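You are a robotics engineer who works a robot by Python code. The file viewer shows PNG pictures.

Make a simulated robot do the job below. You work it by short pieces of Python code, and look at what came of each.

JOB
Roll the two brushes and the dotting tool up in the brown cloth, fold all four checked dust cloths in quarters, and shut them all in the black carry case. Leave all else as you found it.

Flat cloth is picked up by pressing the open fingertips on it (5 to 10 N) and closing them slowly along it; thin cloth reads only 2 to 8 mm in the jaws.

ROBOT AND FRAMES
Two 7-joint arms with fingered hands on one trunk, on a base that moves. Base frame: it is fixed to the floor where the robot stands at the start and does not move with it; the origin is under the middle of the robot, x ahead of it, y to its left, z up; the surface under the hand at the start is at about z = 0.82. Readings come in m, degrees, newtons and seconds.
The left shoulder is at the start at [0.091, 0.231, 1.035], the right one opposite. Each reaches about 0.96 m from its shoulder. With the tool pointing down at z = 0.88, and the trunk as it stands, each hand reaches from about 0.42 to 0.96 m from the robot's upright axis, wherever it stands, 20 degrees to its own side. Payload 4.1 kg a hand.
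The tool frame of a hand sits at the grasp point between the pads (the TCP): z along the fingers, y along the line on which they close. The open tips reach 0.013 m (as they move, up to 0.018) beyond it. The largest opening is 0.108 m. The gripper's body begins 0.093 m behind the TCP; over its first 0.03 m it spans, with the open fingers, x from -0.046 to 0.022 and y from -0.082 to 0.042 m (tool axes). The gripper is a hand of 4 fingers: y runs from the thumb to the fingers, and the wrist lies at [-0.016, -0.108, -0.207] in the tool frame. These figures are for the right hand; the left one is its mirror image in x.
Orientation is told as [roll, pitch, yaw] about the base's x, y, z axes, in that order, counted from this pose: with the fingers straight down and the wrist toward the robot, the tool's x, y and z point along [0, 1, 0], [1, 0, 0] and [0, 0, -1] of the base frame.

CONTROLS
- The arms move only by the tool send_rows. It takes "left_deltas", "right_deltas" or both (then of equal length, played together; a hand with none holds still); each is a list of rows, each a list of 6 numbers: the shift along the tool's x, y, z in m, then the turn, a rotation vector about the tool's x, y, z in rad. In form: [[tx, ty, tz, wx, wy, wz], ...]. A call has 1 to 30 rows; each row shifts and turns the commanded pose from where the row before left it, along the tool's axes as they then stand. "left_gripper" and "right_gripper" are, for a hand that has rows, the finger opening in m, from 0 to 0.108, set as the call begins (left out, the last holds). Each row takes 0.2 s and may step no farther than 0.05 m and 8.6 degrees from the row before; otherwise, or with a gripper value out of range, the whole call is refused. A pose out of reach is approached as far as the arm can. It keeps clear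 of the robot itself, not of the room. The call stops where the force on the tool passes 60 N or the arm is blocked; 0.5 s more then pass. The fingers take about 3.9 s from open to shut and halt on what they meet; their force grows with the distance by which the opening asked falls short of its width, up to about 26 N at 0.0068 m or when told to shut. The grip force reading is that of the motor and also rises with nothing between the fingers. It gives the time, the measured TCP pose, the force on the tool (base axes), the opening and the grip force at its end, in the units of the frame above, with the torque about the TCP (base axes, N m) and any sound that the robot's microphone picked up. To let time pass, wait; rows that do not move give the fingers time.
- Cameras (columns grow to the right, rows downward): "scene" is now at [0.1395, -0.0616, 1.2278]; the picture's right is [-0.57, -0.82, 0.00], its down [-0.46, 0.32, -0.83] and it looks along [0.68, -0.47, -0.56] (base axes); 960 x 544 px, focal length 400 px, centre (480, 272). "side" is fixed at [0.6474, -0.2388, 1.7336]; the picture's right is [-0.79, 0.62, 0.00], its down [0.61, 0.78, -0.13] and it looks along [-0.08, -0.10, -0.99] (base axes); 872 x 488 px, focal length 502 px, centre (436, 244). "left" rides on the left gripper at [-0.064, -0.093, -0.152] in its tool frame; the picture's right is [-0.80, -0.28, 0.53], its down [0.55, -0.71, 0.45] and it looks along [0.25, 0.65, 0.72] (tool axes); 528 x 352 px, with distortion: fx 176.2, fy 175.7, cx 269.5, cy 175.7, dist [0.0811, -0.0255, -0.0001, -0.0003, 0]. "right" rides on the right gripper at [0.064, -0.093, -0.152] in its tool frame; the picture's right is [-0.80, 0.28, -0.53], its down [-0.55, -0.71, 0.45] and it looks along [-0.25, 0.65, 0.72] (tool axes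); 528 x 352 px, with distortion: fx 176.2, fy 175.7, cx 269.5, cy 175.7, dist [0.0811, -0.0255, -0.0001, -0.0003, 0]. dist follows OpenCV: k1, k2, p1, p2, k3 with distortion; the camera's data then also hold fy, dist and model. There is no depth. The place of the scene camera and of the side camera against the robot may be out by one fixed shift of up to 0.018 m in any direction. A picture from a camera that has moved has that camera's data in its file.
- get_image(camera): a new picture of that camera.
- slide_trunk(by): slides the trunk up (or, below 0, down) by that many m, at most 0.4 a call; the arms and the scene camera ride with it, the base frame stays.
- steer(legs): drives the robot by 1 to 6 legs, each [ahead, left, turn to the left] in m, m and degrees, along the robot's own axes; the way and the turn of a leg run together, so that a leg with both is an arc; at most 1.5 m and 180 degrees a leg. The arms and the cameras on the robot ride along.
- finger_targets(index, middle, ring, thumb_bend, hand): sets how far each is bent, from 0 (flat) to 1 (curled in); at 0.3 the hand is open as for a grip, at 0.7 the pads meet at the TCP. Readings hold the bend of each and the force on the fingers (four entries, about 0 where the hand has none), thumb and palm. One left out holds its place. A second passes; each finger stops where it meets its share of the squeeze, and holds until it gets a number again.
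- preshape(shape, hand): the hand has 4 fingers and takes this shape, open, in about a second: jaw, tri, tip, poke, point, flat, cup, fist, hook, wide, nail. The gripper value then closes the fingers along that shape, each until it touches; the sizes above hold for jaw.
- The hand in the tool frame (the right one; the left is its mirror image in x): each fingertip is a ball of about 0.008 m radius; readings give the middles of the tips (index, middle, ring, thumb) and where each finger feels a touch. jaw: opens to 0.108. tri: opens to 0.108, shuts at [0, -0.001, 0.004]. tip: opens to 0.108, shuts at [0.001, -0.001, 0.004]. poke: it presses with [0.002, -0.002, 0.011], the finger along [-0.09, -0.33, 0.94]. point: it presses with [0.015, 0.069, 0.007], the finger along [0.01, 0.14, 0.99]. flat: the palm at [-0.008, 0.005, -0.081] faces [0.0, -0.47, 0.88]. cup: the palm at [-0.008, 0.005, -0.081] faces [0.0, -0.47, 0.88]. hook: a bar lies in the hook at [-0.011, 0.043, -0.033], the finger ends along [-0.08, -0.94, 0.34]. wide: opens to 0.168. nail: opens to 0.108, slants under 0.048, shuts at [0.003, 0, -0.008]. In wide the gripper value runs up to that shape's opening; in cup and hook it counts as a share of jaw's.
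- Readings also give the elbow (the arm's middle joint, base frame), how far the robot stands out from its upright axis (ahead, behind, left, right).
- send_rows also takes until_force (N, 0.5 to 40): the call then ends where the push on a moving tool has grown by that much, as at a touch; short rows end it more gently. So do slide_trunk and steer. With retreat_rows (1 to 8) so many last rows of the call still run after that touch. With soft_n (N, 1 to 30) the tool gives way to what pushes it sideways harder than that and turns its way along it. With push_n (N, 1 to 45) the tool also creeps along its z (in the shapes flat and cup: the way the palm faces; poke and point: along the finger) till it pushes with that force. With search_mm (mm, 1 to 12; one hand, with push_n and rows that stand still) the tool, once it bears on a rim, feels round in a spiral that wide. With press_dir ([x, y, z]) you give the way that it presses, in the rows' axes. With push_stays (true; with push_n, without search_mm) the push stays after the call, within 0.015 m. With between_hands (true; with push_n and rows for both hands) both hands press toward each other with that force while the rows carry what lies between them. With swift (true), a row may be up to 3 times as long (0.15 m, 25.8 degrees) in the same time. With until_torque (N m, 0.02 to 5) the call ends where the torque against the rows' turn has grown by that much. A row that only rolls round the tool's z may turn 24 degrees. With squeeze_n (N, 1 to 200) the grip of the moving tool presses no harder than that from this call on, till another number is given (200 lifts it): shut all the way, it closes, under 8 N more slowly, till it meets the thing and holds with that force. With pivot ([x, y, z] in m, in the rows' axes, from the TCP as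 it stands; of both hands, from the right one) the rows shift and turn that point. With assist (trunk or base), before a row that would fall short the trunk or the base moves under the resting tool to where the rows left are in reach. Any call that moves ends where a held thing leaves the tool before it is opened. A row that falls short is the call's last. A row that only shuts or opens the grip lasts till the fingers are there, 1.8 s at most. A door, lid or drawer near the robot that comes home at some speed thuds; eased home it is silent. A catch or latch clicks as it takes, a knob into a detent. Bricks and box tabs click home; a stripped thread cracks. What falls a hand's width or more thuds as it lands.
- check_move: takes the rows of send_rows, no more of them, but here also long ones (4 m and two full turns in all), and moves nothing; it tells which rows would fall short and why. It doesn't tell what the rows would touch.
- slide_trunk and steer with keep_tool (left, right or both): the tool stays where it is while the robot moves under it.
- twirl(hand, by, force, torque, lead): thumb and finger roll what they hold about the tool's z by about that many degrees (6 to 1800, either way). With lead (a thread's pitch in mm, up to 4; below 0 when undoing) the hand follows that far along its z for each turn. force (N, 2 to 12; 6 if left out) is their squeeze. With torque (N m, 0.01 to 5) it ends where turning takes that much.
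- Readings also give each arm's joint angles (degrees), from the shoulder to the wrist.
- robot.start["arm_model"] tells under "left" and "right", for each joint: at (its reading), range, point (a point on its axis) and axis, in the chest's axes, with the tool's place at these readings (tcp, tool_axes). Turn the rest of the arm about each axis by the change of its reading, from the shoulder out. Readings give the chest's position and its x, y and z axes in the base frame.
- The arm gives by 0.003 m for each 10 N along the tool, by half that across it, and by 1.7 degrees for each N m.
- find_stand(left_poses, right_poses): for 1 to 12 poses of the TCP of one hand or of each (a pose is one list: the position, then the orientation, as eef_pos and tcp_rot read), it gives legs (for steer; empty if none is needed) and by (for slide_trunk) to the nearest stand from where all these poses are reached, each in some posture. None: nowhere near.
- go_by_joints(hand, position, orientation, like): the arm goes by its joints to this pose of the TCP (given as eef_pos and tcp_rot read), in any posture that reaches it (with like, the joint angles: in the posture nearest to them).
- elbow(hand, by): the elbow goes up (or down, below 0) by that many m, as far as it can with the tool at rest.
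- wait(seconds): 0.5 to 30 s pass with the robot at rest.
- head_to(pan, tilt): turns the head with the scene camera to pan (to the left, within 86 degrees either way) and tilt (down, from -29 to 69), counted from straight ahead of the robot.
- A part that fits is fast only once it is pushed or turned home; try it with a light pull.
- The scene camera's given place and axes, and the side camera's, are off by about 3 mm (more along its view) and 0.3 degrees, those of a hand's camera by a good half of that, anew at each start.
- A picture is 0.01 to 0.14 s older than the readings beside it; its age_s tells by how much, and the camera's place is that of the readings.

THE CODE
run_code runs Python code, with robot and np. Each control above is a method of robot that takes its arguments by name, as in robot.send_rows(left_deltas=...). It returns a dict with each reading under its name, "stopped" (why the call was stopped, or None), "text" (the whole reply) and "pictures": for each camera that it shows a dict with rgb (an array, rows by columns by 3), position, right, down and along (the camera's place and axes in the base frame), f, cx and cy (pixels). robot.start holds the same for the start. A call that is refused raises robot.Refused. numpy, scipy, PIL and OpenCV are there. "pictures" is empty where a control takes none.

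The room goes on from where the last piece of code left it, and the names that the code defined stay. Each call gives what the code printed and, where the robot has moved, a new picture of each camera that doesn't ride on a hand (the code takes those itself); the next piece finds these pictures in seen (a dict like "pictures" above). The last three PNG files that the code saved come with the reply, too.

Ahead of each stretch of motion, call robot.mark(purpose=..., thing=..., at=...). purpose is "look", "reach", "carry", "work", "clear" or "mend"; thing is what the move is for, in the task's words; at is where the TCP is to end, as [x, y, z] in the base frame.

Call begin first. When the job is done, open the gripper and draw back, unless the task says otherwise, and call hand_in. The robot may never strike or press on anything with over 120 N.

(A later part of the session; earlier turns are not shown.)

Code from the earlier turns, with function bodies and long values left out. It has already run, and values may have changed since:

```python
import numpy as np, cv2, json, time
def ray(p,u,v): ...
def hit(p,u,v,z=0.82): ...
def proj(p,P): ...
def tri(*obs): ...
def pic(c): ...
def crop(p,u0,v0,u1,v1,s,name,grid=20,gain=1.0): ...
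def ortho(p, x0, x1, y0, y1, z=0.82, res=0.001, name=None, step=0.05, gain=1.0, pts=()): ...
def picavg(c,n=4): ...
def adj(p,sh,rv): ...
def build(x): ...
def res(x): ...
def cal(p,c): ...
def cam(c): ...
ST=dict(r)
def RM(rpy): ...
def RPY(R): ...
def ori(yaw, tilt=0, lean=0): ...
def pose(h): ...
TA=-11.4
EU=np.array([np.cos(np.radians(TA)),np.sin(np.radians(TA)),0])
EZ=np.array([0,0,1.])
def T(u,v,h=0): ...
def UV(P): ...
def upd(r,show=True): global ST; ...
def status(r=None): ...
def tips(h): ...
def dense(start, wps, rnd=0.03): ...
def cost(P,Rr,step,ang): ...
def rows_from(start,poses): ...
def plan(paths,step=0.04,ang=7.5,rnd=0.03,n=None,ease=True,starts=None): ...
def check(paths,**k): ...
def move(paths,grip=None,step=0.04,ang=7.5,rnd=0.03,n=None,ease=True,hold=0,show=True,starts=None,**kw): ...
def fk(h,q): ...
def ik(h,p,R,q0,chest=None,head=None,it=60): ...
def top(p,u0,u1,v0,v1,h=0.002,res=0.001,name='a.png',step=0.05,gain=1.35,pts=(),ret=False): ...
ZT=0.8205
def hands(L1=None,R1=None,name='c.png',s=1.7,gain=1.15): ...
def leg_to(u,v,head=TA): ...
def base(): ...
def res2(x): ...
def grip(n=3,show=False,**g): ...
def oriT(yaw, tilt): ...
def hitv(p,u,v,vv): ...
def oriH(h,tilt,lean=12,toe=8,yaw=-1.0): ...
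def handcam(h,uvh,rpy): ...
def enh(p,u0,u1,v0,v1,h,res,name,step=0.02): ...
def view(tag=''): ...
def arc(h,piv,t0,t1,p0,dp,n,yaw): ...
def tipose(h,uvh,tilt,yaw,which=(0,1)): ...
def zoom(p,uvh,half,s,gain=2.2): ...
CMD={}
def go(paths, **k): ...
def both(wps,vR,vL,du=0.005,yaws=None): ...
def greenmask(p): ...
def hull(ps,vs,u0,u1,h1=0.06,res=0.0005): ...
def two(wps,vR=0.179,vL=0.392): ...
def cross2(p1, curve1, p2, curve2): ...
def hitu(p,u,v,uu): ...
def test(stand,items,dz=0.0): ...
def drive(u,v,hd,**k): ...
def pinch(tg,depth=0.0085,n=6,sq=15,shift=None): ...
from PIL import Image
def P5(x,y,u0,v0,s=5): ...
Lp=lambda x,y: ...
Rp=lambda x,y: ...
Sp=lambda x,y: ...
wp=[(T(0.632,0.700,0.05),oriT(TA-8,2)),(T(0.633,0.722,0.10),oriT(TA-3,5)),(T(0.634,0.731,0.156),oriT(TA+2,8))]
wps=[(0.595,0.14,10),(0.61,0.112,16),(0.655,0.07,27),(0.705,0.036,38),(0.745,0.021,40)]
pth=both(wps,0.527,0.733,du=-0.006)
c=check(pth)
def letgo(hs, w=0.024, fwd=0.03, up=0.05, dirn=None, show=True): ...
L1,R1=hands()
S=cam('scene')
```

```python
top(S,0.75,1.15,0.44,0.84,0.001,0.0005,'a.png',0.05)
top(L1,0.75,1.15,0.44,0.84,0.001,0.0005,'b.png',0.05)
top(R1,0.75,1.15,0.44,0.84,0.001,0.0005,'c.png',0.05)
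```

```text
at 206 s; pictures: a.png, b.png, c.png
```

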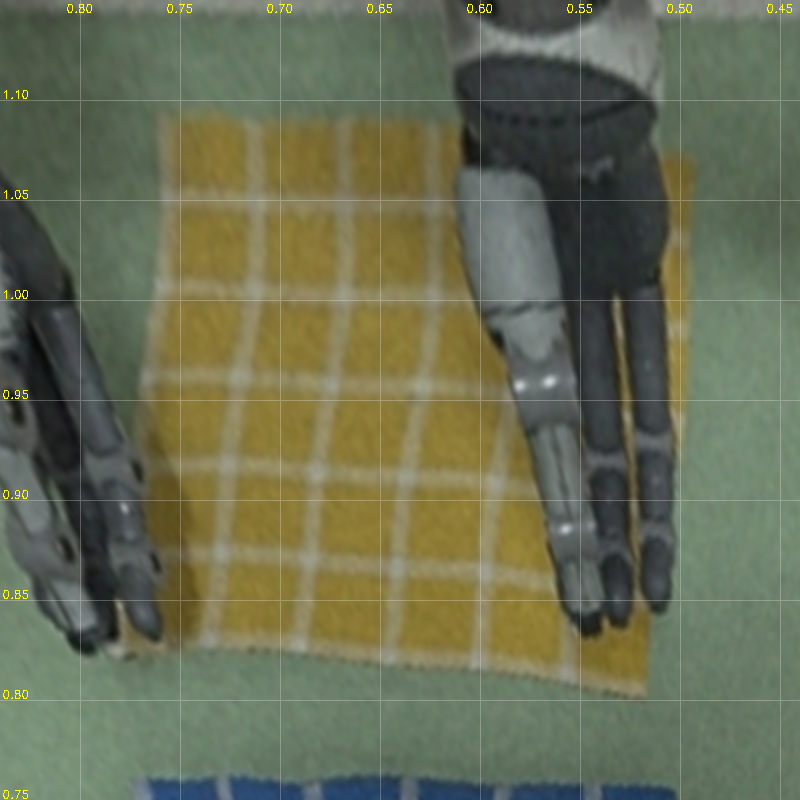

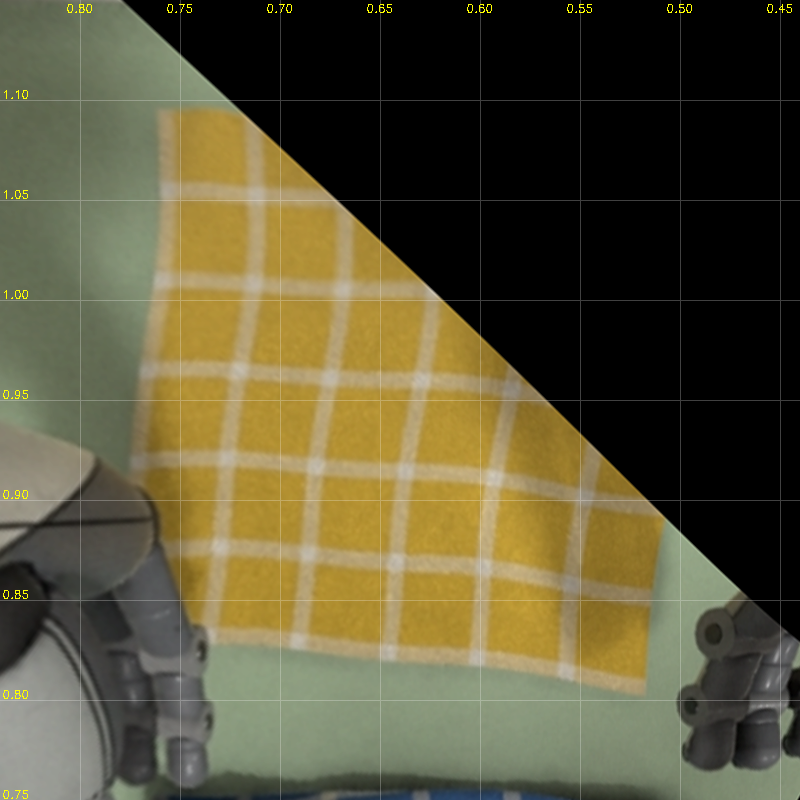

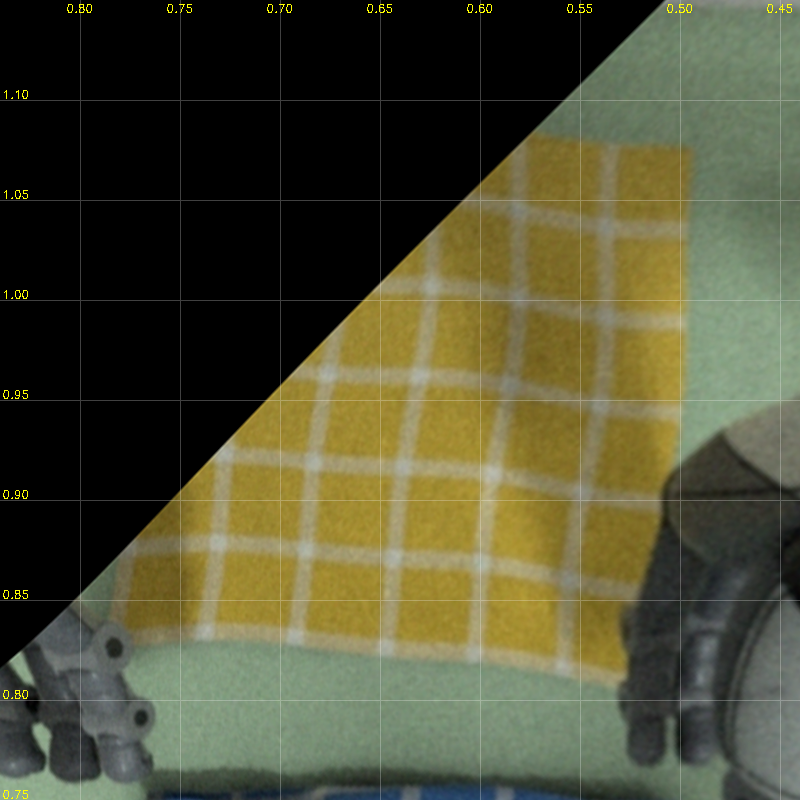

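```python
Ry=oriT(TA-5,0)
tg={'left':(0.960,0.740,Ry),'right':(0.941,0.529,Ry)}
pth={h:[(T(u-0.06,v,0.075),oriT(TA-3,8)),(T(u,v,0.035),R)] for h,(u,v,R) in tg.items()}
c=check({h:pth[h]+[(T(tg[h][0],tg[h][1],0.008),Ry)] for h in pth})
if 'every row' in c['text']:
    robot.mark(purpose='reach',thing='yellow checked dust cloth',at=T(0.95,0.635,0.0085).tolist())
    go(pth,grip={'left':0.04,'right':0.04},step=0.035)
    print(tips('left').round(4),tips('right').round(4))
    r=pinch(tg,n=8)
    L1,R1=hands()
```

```text
8 rows: every row is in reach
left fingertips at the last pose, as now bent (base frame): [[1.102, 0.522, 0.824], [1.109, 0.54, 0.824], [1.114, 0.557, 0.828], [1.067, 0.543, 0.825]]
right fingertips at the last pose, as now bent (base frame): [[1.048, 0.335, 0.825], [1.043, 0.318, 0.825], [1.039, 0.301, 0.829], [1.007, 0.338, 0.826]]
t 209.1 stopped: None
  l uvh [0.9606 0.7406 0.0357] rpy [-0.1, 0.2, -16.5] F [-1.6, -0.7, -1.3] w 0.0372 g 0.1 ff [0.0, 0.0, 0.0, 0.0, 0.1, 0.0]
  r uvh [0.9408 0.5287 0.0358] rpy [0.0, 0.0, -16.5] F [-0.8, 1.1, -1.1] w 0.0391 g 0.0 ff [0.1, 0.0, 0.1, 0.0, 0.0, 0.0]
  > left joints allow a turn about the tool's z of: [10.0, -30.0]
  > right joints allow a turn about the tool's z of: [30.0, -60.0]
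[[0.9864 0.7295 0.0323]
 [0.9894 0.7484 0.0318]
 [0.9913 0.7663 0.0356]
 [0.9328 0.7453 0.033 ]] [[0.9685 0.5346 0.0326]
 [0.9674 0.5167 0.0315]
 [0.9664 0.4998 0.0364]
 [0.9124 0.5284 0.033 ]]
t 210.6 stopped: None
  l uvh [0.9602 0.7401 0.013 ] rpy [-0.1, -0.1, -16.6] F [0.6, 0.2, 2.6] w 0.0375 g 0.1 ff [0.1, 0.1, 0.0, 0.0, 0.2, 0.0]
  r uvh [0.9414 0.5286 0.0127] rpy [0.0, -0.2, -16.5] F [-0.6, 0.8, 5.0] w 0.0394 g 0.0 ff [0.0, 0.0, 0.1, 0.0, 0.0, 0.2]
  > left joints allow a turn about the tool's z of: [10.0, -30.0]
  > right joints allow a turn about the tool's z of: [30.0, -60.0]
t 214.7 stopped: None
  l uvh [0.9598 0.739  0.0131] rpy [-0.3, 0.1, -16.6] F [-2.9, -1.5, 4.8] w 0.0 g 15.5 ff [0.1, 0.0, 0.0, 0.0, 0.0, 0.0]
  r uvh [0.9407 0.53   0.0143] rpy [0.2, -0.2, -16.4] F [-1.2, 4.9, 6.4] w 0.0 g 15.4 ff [0.1, 0.0, 0.0, 0.0, 0.0, 0.1]
  > left joints allow a turn about the tool's z of: [10.0, -30.0]
  > right joints allow a turn about the tool's z of: [30.0, -60.0]
  gap left 0.0029
  gap right 0.0122
at 215 s; pictures: scene, side, c.png
```

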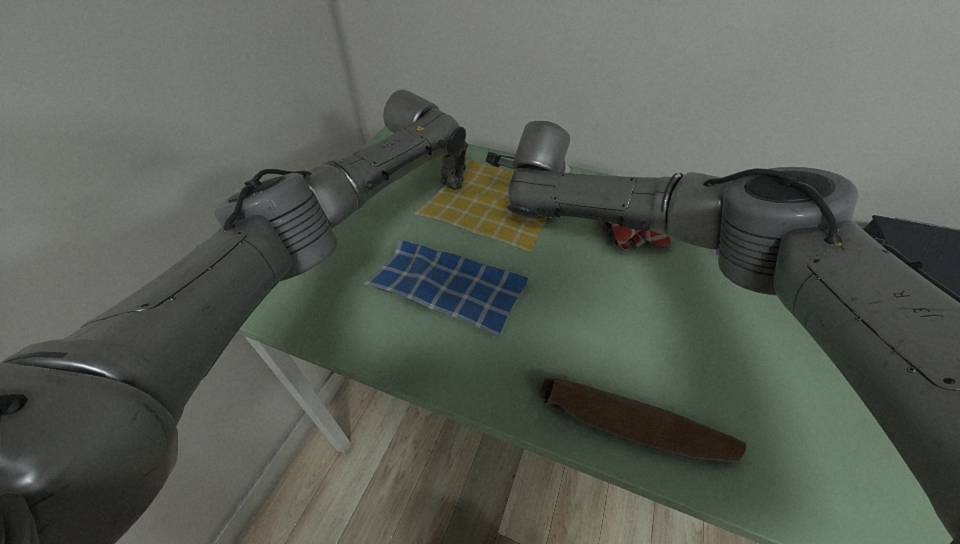

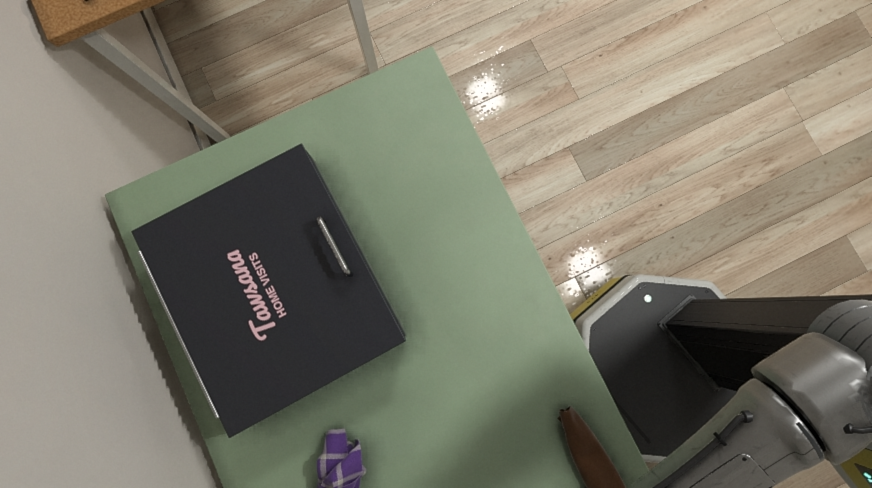

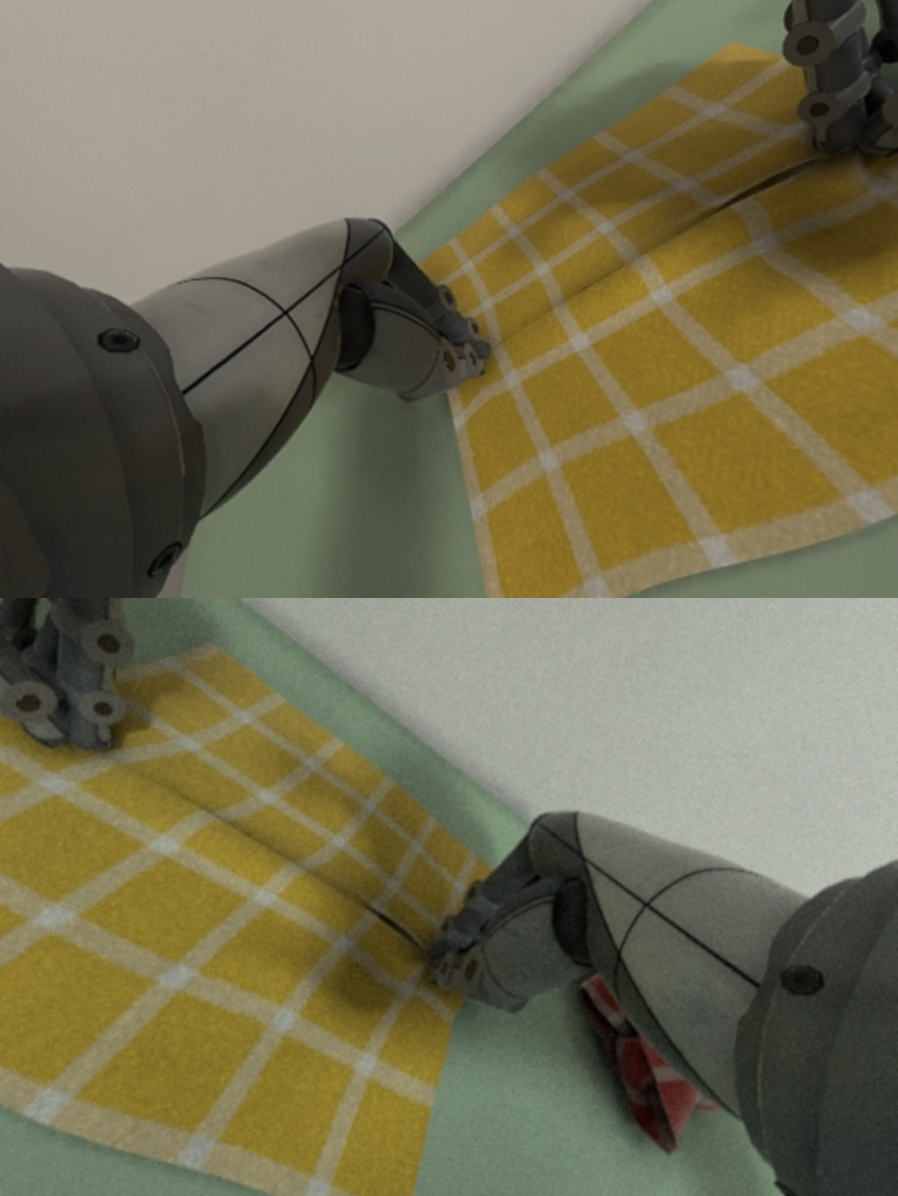

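```python
top(L1,0.85,1.05,0.50,0.80,0.002,0.0003,'a.png',0.02,gain=1.6)
top(R1,0.85,1.05,0.50,0.80,0.002,0.0003,'b.png',0.02,gain=1.6)
a=cv2.resize(L1['rgb'][40:160,400:528],None,fx=6,fy=6,interpolation=cv2.INTER_CUBIC)
b=cv2.resize(R1['rgb'][30:150,0:128],None,fx=6,fy=6,interpolation=cv2.INTER_CUBIC)
Image.fromarray(np.clip(np.hstack([a,b])*1.9,0,255).astype(np.uint8)).save('c.png')
print(ST['left_fingertips'],ST['right_fingertips']); print(tips('left').round(4)); print(tips('right').round(4))
print({k:v for k,v in ST.items() if 'bend' in k or 'touch' in k})
```

```text
[[-0.0082, 0.0039, 0.0048], [0.0101, -0.0017, 0.0021], [0.0281, 0.0001, -0.0006], [-0.0019, -0.0018, 0.0018]] [[0.0075, 0.0002, 0.0044], [-0.01, 0.0041, 0.0042], [-0.0272, 0.0001, 0.0009], [0.0014, -0.0101, 0.0029]]
[[0.9629 0.7304 0.0083]
 [0.959  0.7492 0.011 ]
 [0.9624 0.767  0.0136]
 [0.9578 0.7372 0.0113]]
[[0.9416 0.5375 0.0099]
 [0.9439 0.5197 0.0101]
 [0.9384 0.5029 0.0133]
 [0.9308 0.5323 0.0114]]
{'left_bend': [0.69, 0.73, 0.72, 0.7], 'right_bend': [0.71, 0.71, 0.72, 0.69], 'left_touch': [None, None, None, [-0.0037, -0.0163, 0.014]], 'right_touch': [None, [-0.0139, -0.0003, 0.0136], None, None]}
at 215 s; pictures: a.png, b.png, c.png
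```

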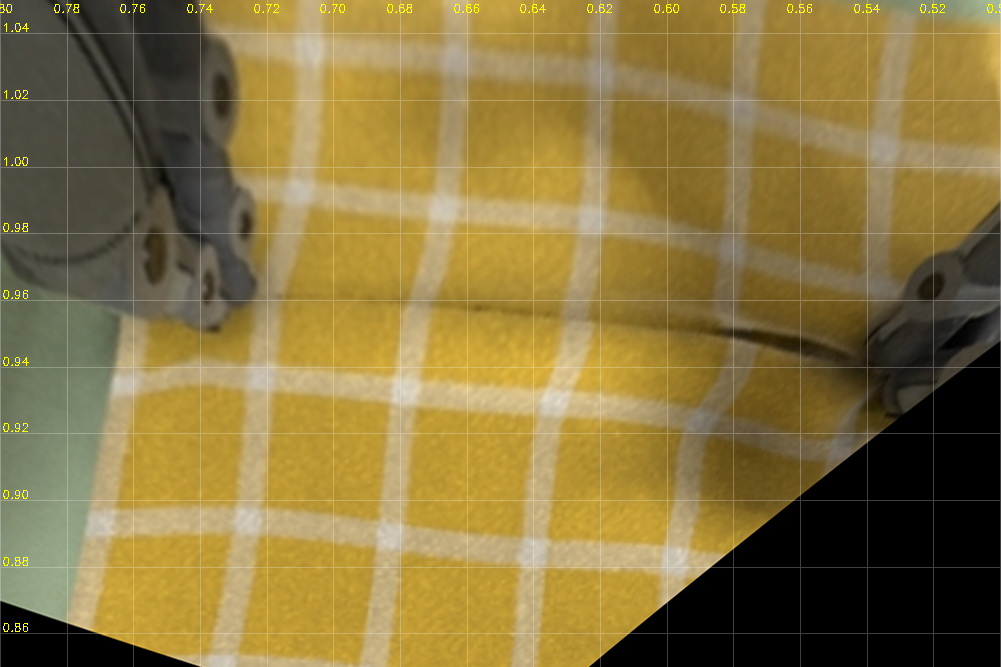

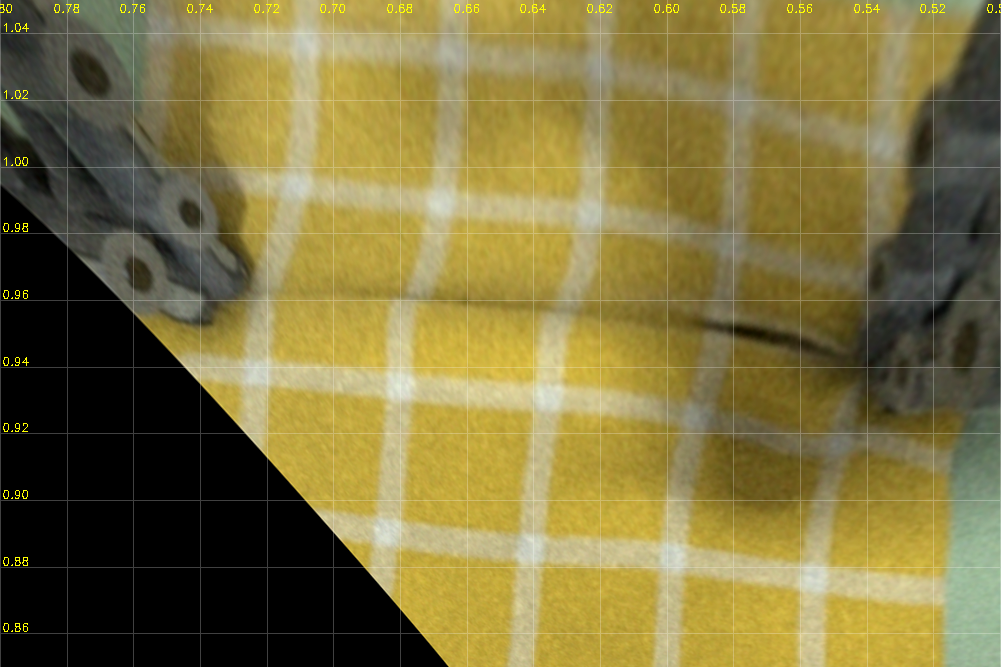

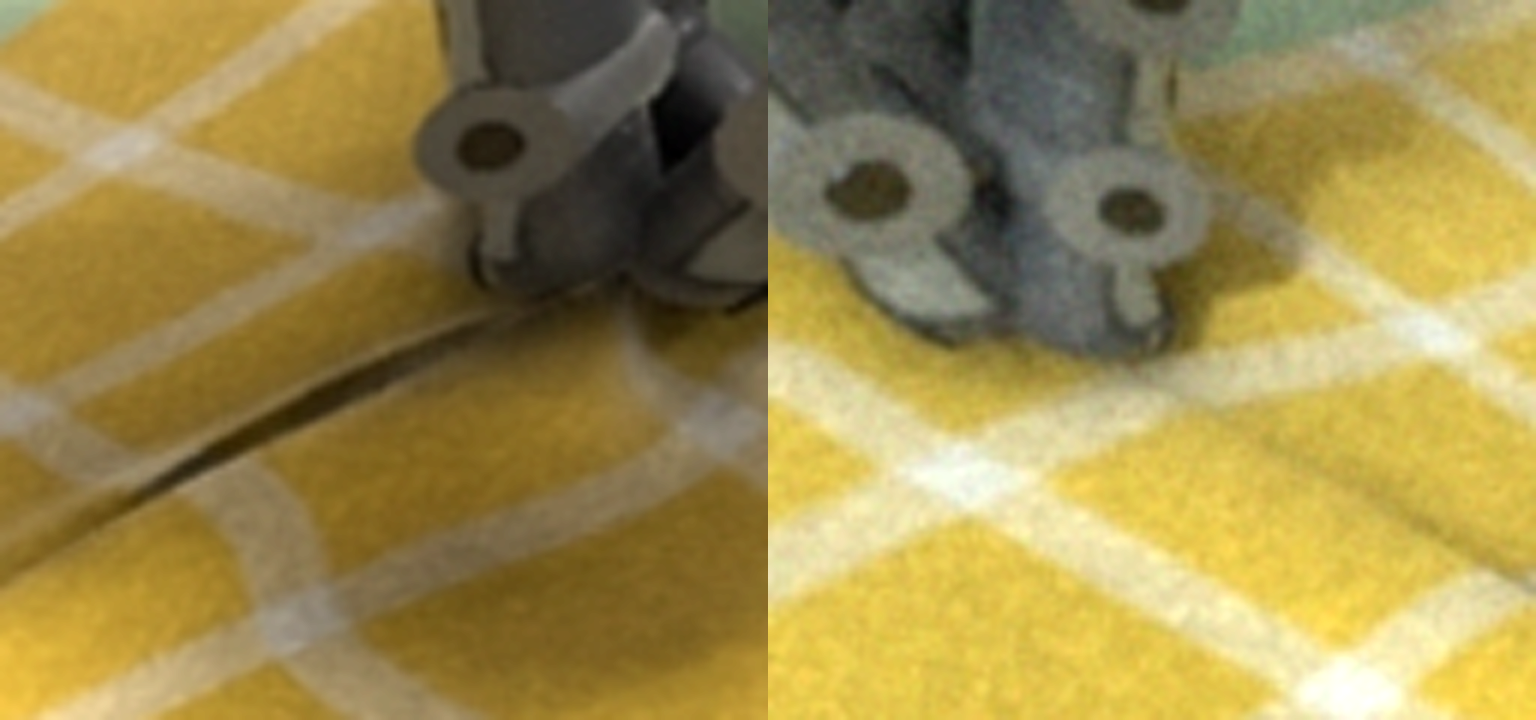

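```python
robot.mark(purpose='mend',thing='yellow checked dust cloth',at=T(0.960,0.738,0.0085).tolist())
go({'left':[(T(0.960,0.739,0.024),Ry)]},n=2,ease=False,show=False)
go({'left':[(T(0.960,0.737,0.022),Ry)]},n=5,ease=False,grip={'left':0.038},show=False)
print(ST['left_gripper'] if 'left_gripper' in ST else [k for k in ST if 'left' in k]); print(tips('left').round(4))
r=pinch({'left':(0.960,0.737,Ry)},n=8,depth=0.008)
L1,R1=hands()
```

```text
['left_eef_pos', 'left_tcp_rot', 'left_contact_force', 'left_moment', 'left_gripper_width', 'left_grip_force', 'left_shape', 'left_bend', 'left_finger forces', 'left_fingertips', 'left_joint angles', 'left_elbow', 'trunk travel left (down, up)', 'left_mean force', "left joints allow a turn about the tool's z of", 'left_touch']
[[0.9844 0.7264 0.0191]
 [0.9876 0.7448 0.0195]
 [0.9887 0.7624 0.0236]
 [0.9328 0.7423 0.0207]]
t 219.7 stopped: None
  l uvh [0.9599 0.737  0.0129] rpy [-0.1, -0.1, -16.6] F [-0.7, -1.6, 6.5] w 0.0378 g 0.1 ff [0.0, 0.0, 0.0, 0.0, 0.3, 0.0]
  r uvh [0.9409 0.5296 0.0142] rpy [0.2, -0.2, -16.4] F [-1.0, 5.3, 7.0] w 0.0 g 14.7 ff [0.0, 0.0, 0.0, 0.0, 0.1, 0.0]
  > left joints allow a turn about the tool's z of: [10.0, -30.0]
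t 223.4 stopped: None
  l uvh [0.9603 0.7365 0.0128] rpy [-0.1, 0.0, -16.6] F [-1.9, -2.4, 4.6] w 0.0006 g 14.9 ff [0.1, 0.0, 0.0, 0.1, 0.1, 0.0]
  r uvh [0.9409 0.5295 0.0142] rpy [0.2, -0.2, -16.4] F [-1.9, 5.3, 6.6] w 0.0 g 14.6 ff [0.1, 0.0, 0.1, 0.2, 0.1, 0.1]
  > left joints allow a turn about the tool's z of: [10.0, -30.0]
  gap left 0.0146
at 223 s; pictures: scene, side, c.png
```

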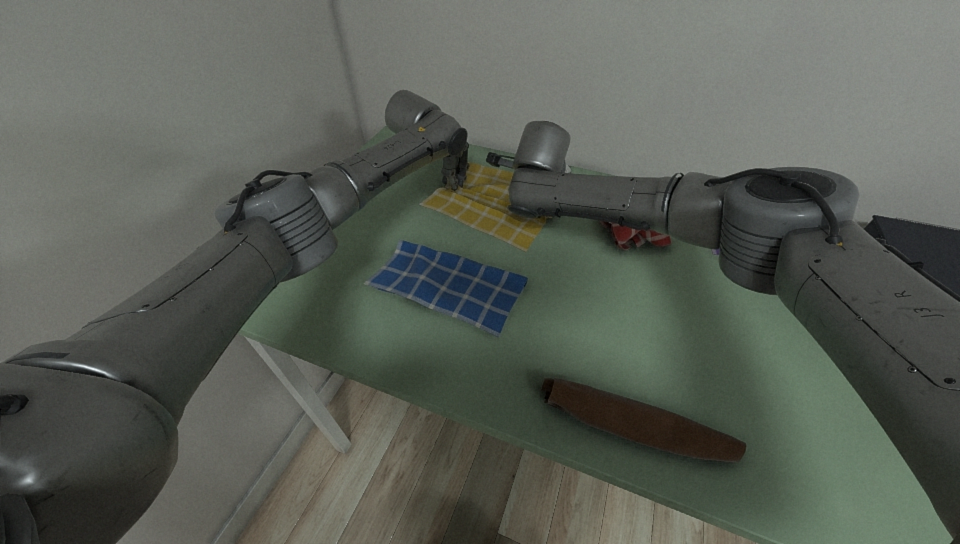

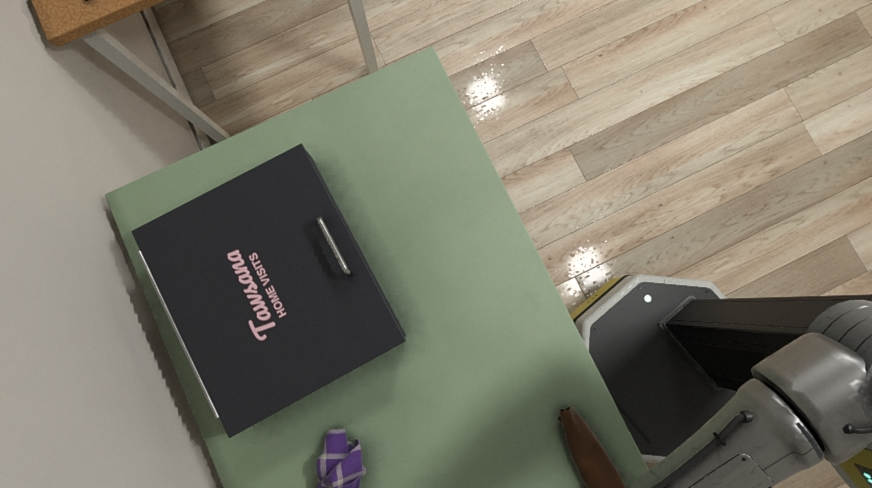

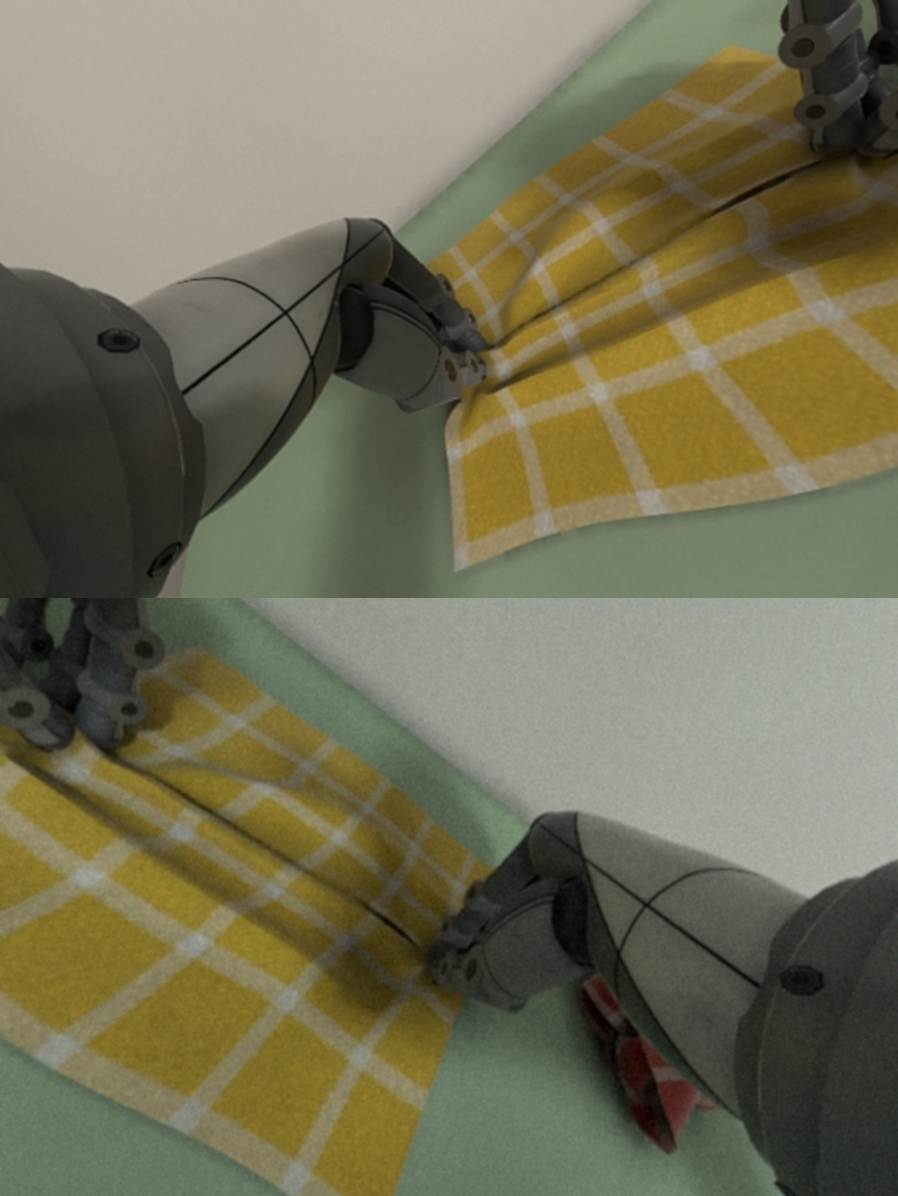

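```python
robot.mark(purpose='work',thing='yellow checked dust cloth',at=T(0.86,0.61,0.165).tolist())
pth={'left':[(T(0.955,0.737,0.06),Ry),(T(0.93,0.735,0.13),oriT(TA-4,0)),(T(0.865,0.715,0.165),oriT(TA-2,2))],
     'right':[(T(0.938,0.530,0.06),Ry),(T(0.918,0.528,0.13),oriT(TA-4,0)),(T(0.858,0.508,0.165),oriT(TA-2,2))]}
go(pth,step=0.022)
def gaps():
    o={}
    for h in ('left','right'):
        t=np.array(ST[h+'_fingertips']); o[h]=(round(float(t[:2,1].mean()-t[3,1]),4),round(ST[h+'_grip_force'],1))
    print('gaps',o); return o
gaps()
L1,R1=hands()
```

```text
t 226.3 stopped: None
  l uvh [0.8642 0.7153 0.1654] rpy [0.0, 2.0, -13.7] F [-0.2, -1.3, 0.1] w 0.0 g 15.1 ff [0.0, 0.0, 0.0, 0.0, 0.0, 0.0]
  r uvh [0.8581 0.5073 0.1653] rpy [-0.2, 1.7, -13.6] F [-0.9, 2.7, -3.5] w 0.0 g 3.2 ff [0.0, 0.0, 0.0, 0.1, 0.1, 0.0]
  > left joints allow a turn about the tool's z of: [80.0, -30.0]
  > right joints allow a turn about the tool's z of: [50.0, -130.0]
gaps {'left': (0.0121, 15.1), 'right': (0.0102, 3.2)}
at 227 s; pictures: scene, side, c.png
```

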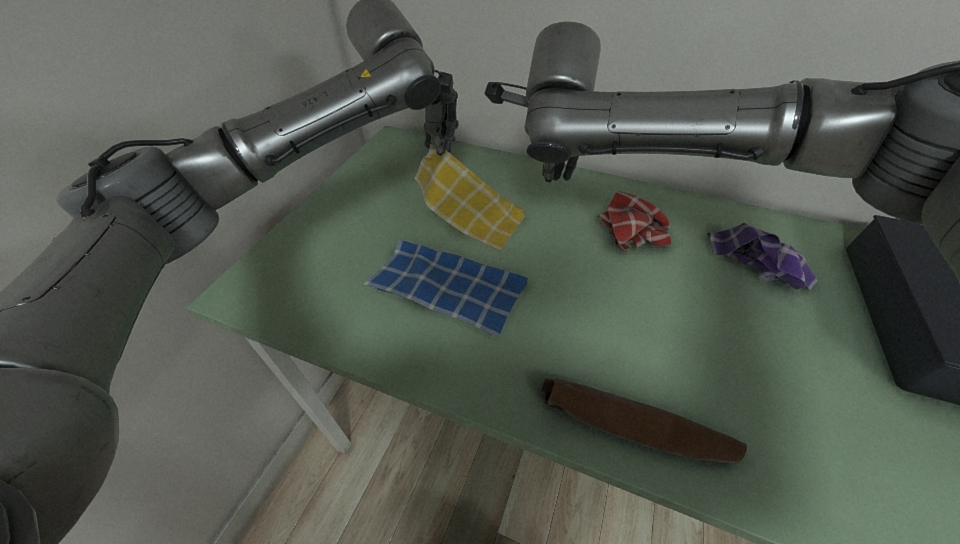

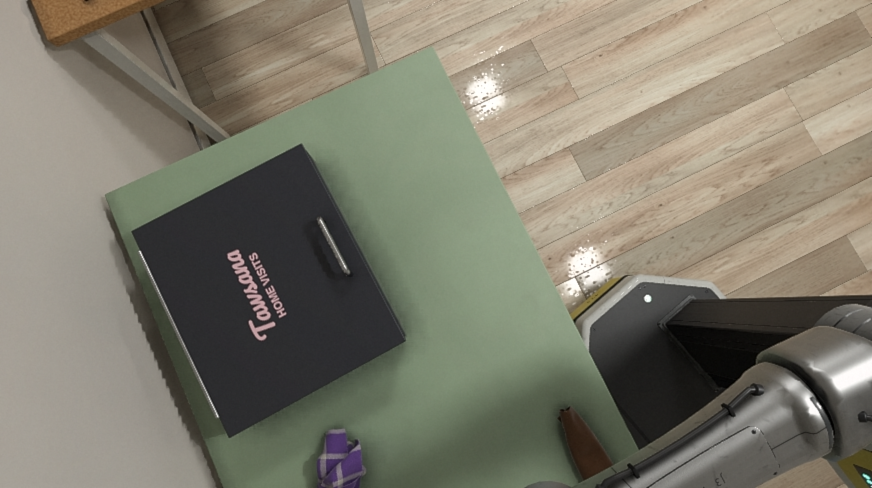

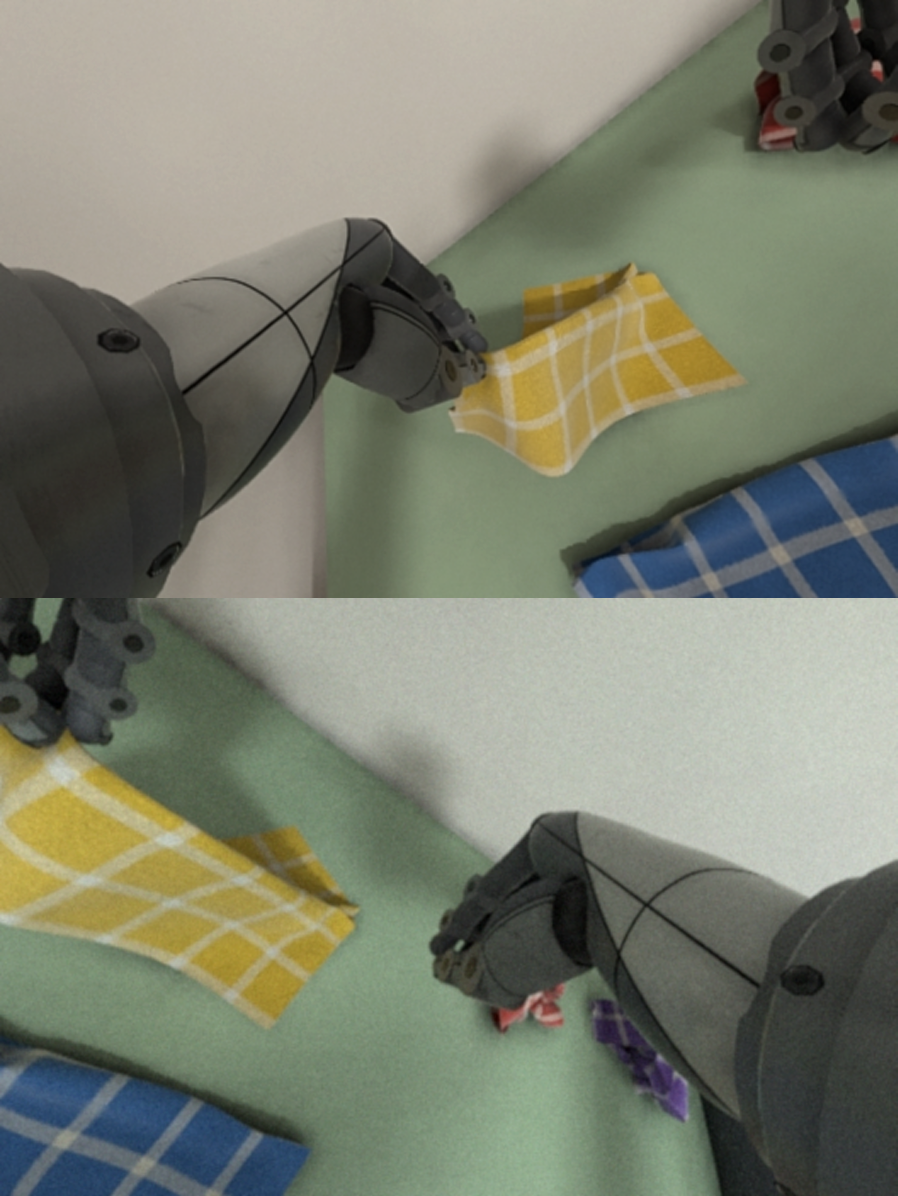

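```python
S=cam('scene')
crop(L1,290,140,450,290,5,'a.png',20,1.2)
crop(R1,60,115,230,265,5,'b.png',20,1.1)
crop(S,405,140,545,260,6,'c.png',20,1.4)
```

```text
at 227 s; pictures: a.png, b.png, c.png
```

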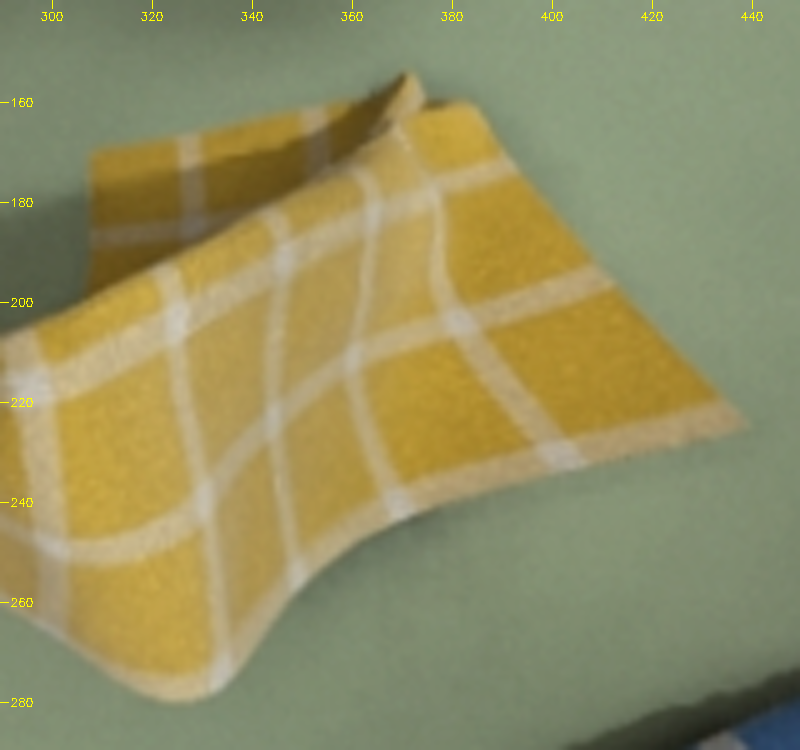

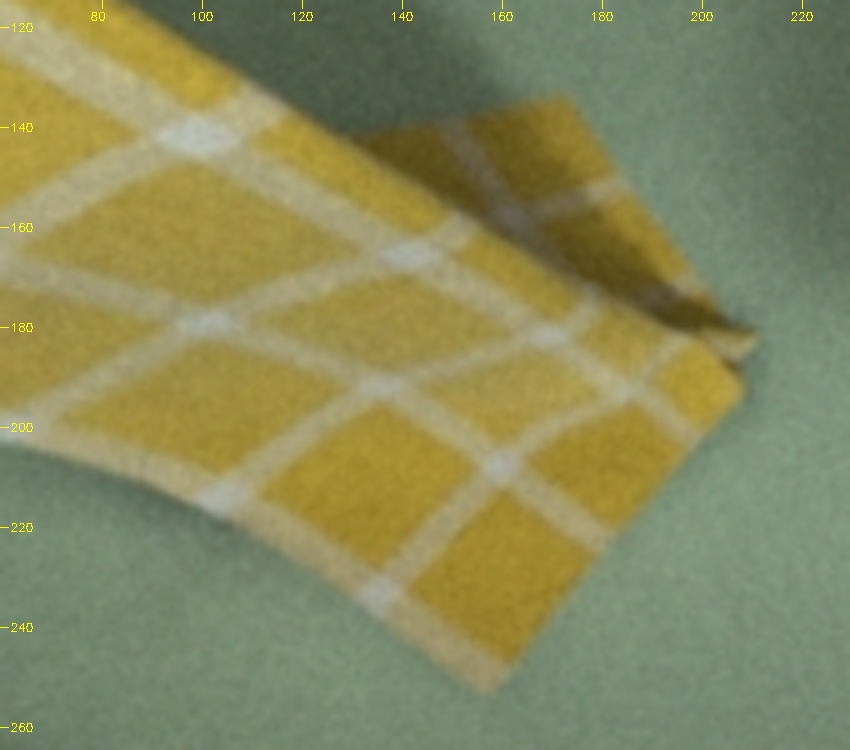

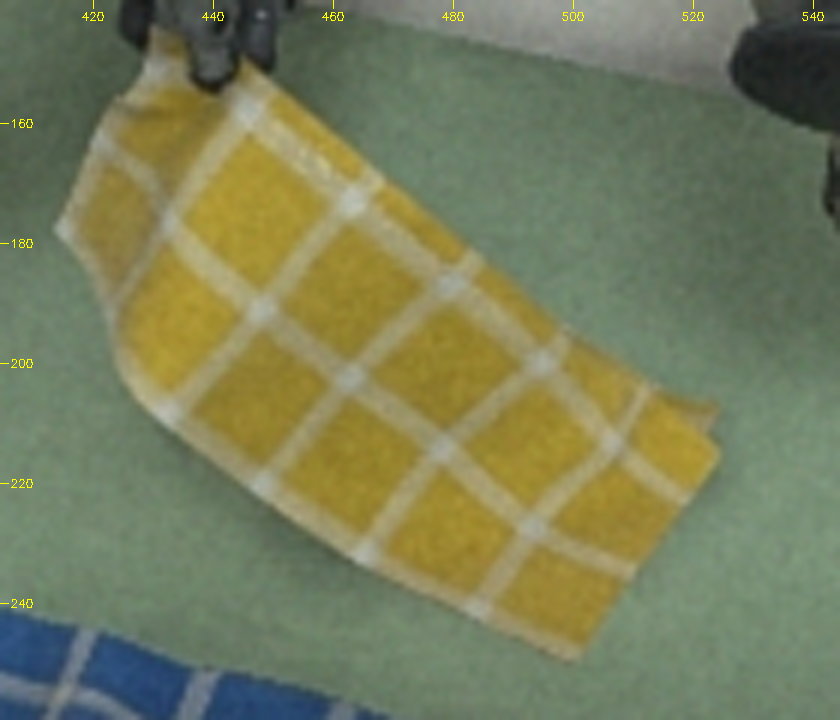

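```python
Lp=lambda x,y:(L1,*P5(x,y,290,140)); Rp=lambda x,y:(R1,*P5(x,y,60,115)); Sp=lambda x,y:(S,*P5(x,y,405,140,6))
pts={'r0c6':(Lp(748,427),Rp(490,695),Sp(581,661)),
'r1c6':(Lp(606,274),Rp(608,541),Sp(634,571)),
'r2c6':(Lp(510,166),Rp(700,436),Sp(689,501)),
'v6 c6':(Lp(476,106),Rp(745,385),Sp(721,456)),
'v7? c6':(Lp(411,72),Rp(760,335),Sp(719,402)),
'r2c5':(Lp(433,192),Rp(629,391),Sp(613,441)),
'v6 c5':(Lp(398,128),Rp(690,338),Sp(649,386)),
'r2c4':(Lp(372,212),Rp(548,336),Sp(543,365)),
'r1c5':(Lp(459,322),Rp(500,466),Sp(531,527)),
'r2c3':(Lp(283,258),Rp(410,256),Sp(451,286)),
'r2c1':(Lp(25,383),Sp(249,108)),
'r2c2':(Lp(176,320),Rp(195,137),Sp(355,201)),
}
for k,p in pts.items():
    X,e=tri(*p); print(k,UV(X).round(4),np.round(e,1))
for k,p in {'r6c6':Rp(570,95),'r5c6':Rp(622,187),'r4c6':Rp(695,282),'r5c5':Rp(512,217),'r4c5':Rp(655,298),'r6c5':Rp(445,122)}.items(): print(k,UV(hit(*p,ZT+0.001)).round(4))
for k,p in {'a':Lp(88,152),'b':Lp(190,136),'c':Lp(313,110),'d':Lp(195,228),'e':Lp(90,238)}.items(): print(k,UV(hit(*p,ZT+0.001)).round(4))
top(R1,0.76,1.06,0.46,0.76,0.002,0.0004,'b.png',0.02,gain=1.3)
top(L1,0.76,1.06,0.46,0.76,0.002,0.0004,'a.png',0.02,gain=1.3)
```

```text
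r0c6 [ 0.8075  0.5732 -0.0002] [0. 0. 0.]
r1c6 [0.8556 0.5693 0.    ] [0. 0. 0.]
r2c6 [ 0.8996  0.5629 -0.0027] [0. 0. 0.]
v6 c6 [0.9213 0.5581 0.0029] [0. 0. 0.]
v7? c6 [0.9397 0.5647 0.0109] [0. 0. 0.]
r2c5 [0.8944 0.5902 0.0207] [0. 0. 0.]
v6 c5 [0.9156 0.5847 0.03  ] [0. 0. 0.]
r2c4 [0.884  0.6135 0.0555] [0. 0. 0.]
r1c5 [0.8627 0.6085 0.0015] [0. 0. 0.]
r2c3 [0.8722 0.6422 0.0884] [0. 0. 0.]
r2c1 [0.8519 0.701  0.1522] [0. 0.]
r2c2 [0.859  0.6705 0.1226] [0. 0. 0.]
r6c6 [0.9975 0.6703 0.001 ]
r5c6 [0.9733 0.6359 0.001 ]
r4c6 [0.9529 0.5953 0.001 ]
r5c5 [0.9402 0.6558 0.001 ]
r4c5 [0.939  0.6033 0.001 ]
r6c5 [0.9602 0.6913 0.001 ]
a [0.9963 0.6697 0.001 ]
b [0.974 0.633 0.001]
c [0.9532 0.593  0.001 ]
d [0.9386 0.6531 0.001 ]
e [0.9605 0.6889 0.001 ]
at 227 s; pictures: b.png, a.png
```

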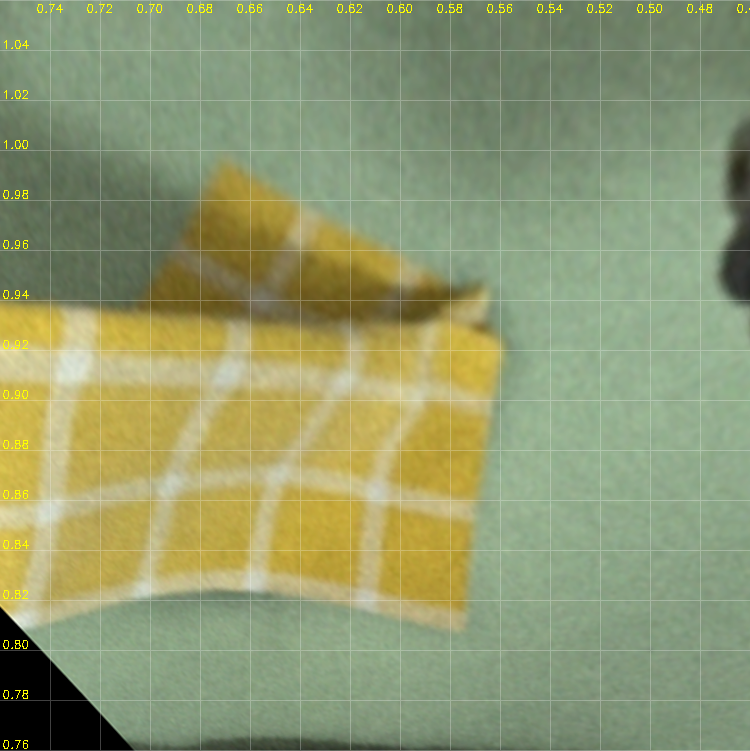

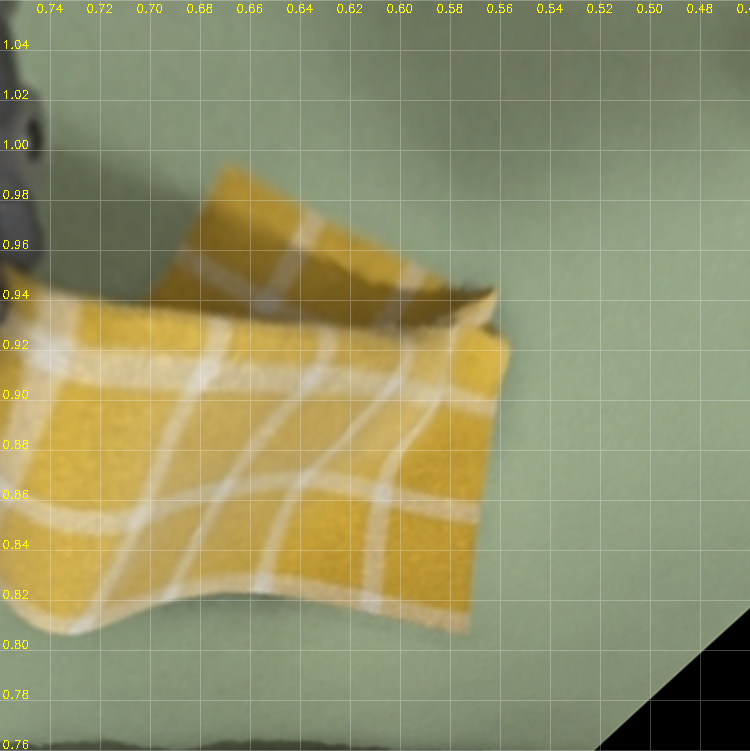

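```python
RR=oriT(TA+17,0)
pth={'right':[(T(0.915,0.565,0.11),oriT(TA+10,0)),(T(0.919,0.592,0.055),RR)]}
c=check({'right':pth['right']+[(T(0.918,0.594,0.008),RR)]})
print(UV(L1['position']).round(3),UV(R1['position']).round(3))
```

```text
7 rows: every row is in reach
right fingertips at the last pose, as now bent (base frame): [[1.02, 0.411, 0.825], [1.021, 0.392, 0.825], [1.023, 0.376, 0.828], [1.009, 0.402, 0.827]]
[0.773 0.655 0.322] [0.773 0.576 0.319]
at 227 s; pictures: scene, side
```

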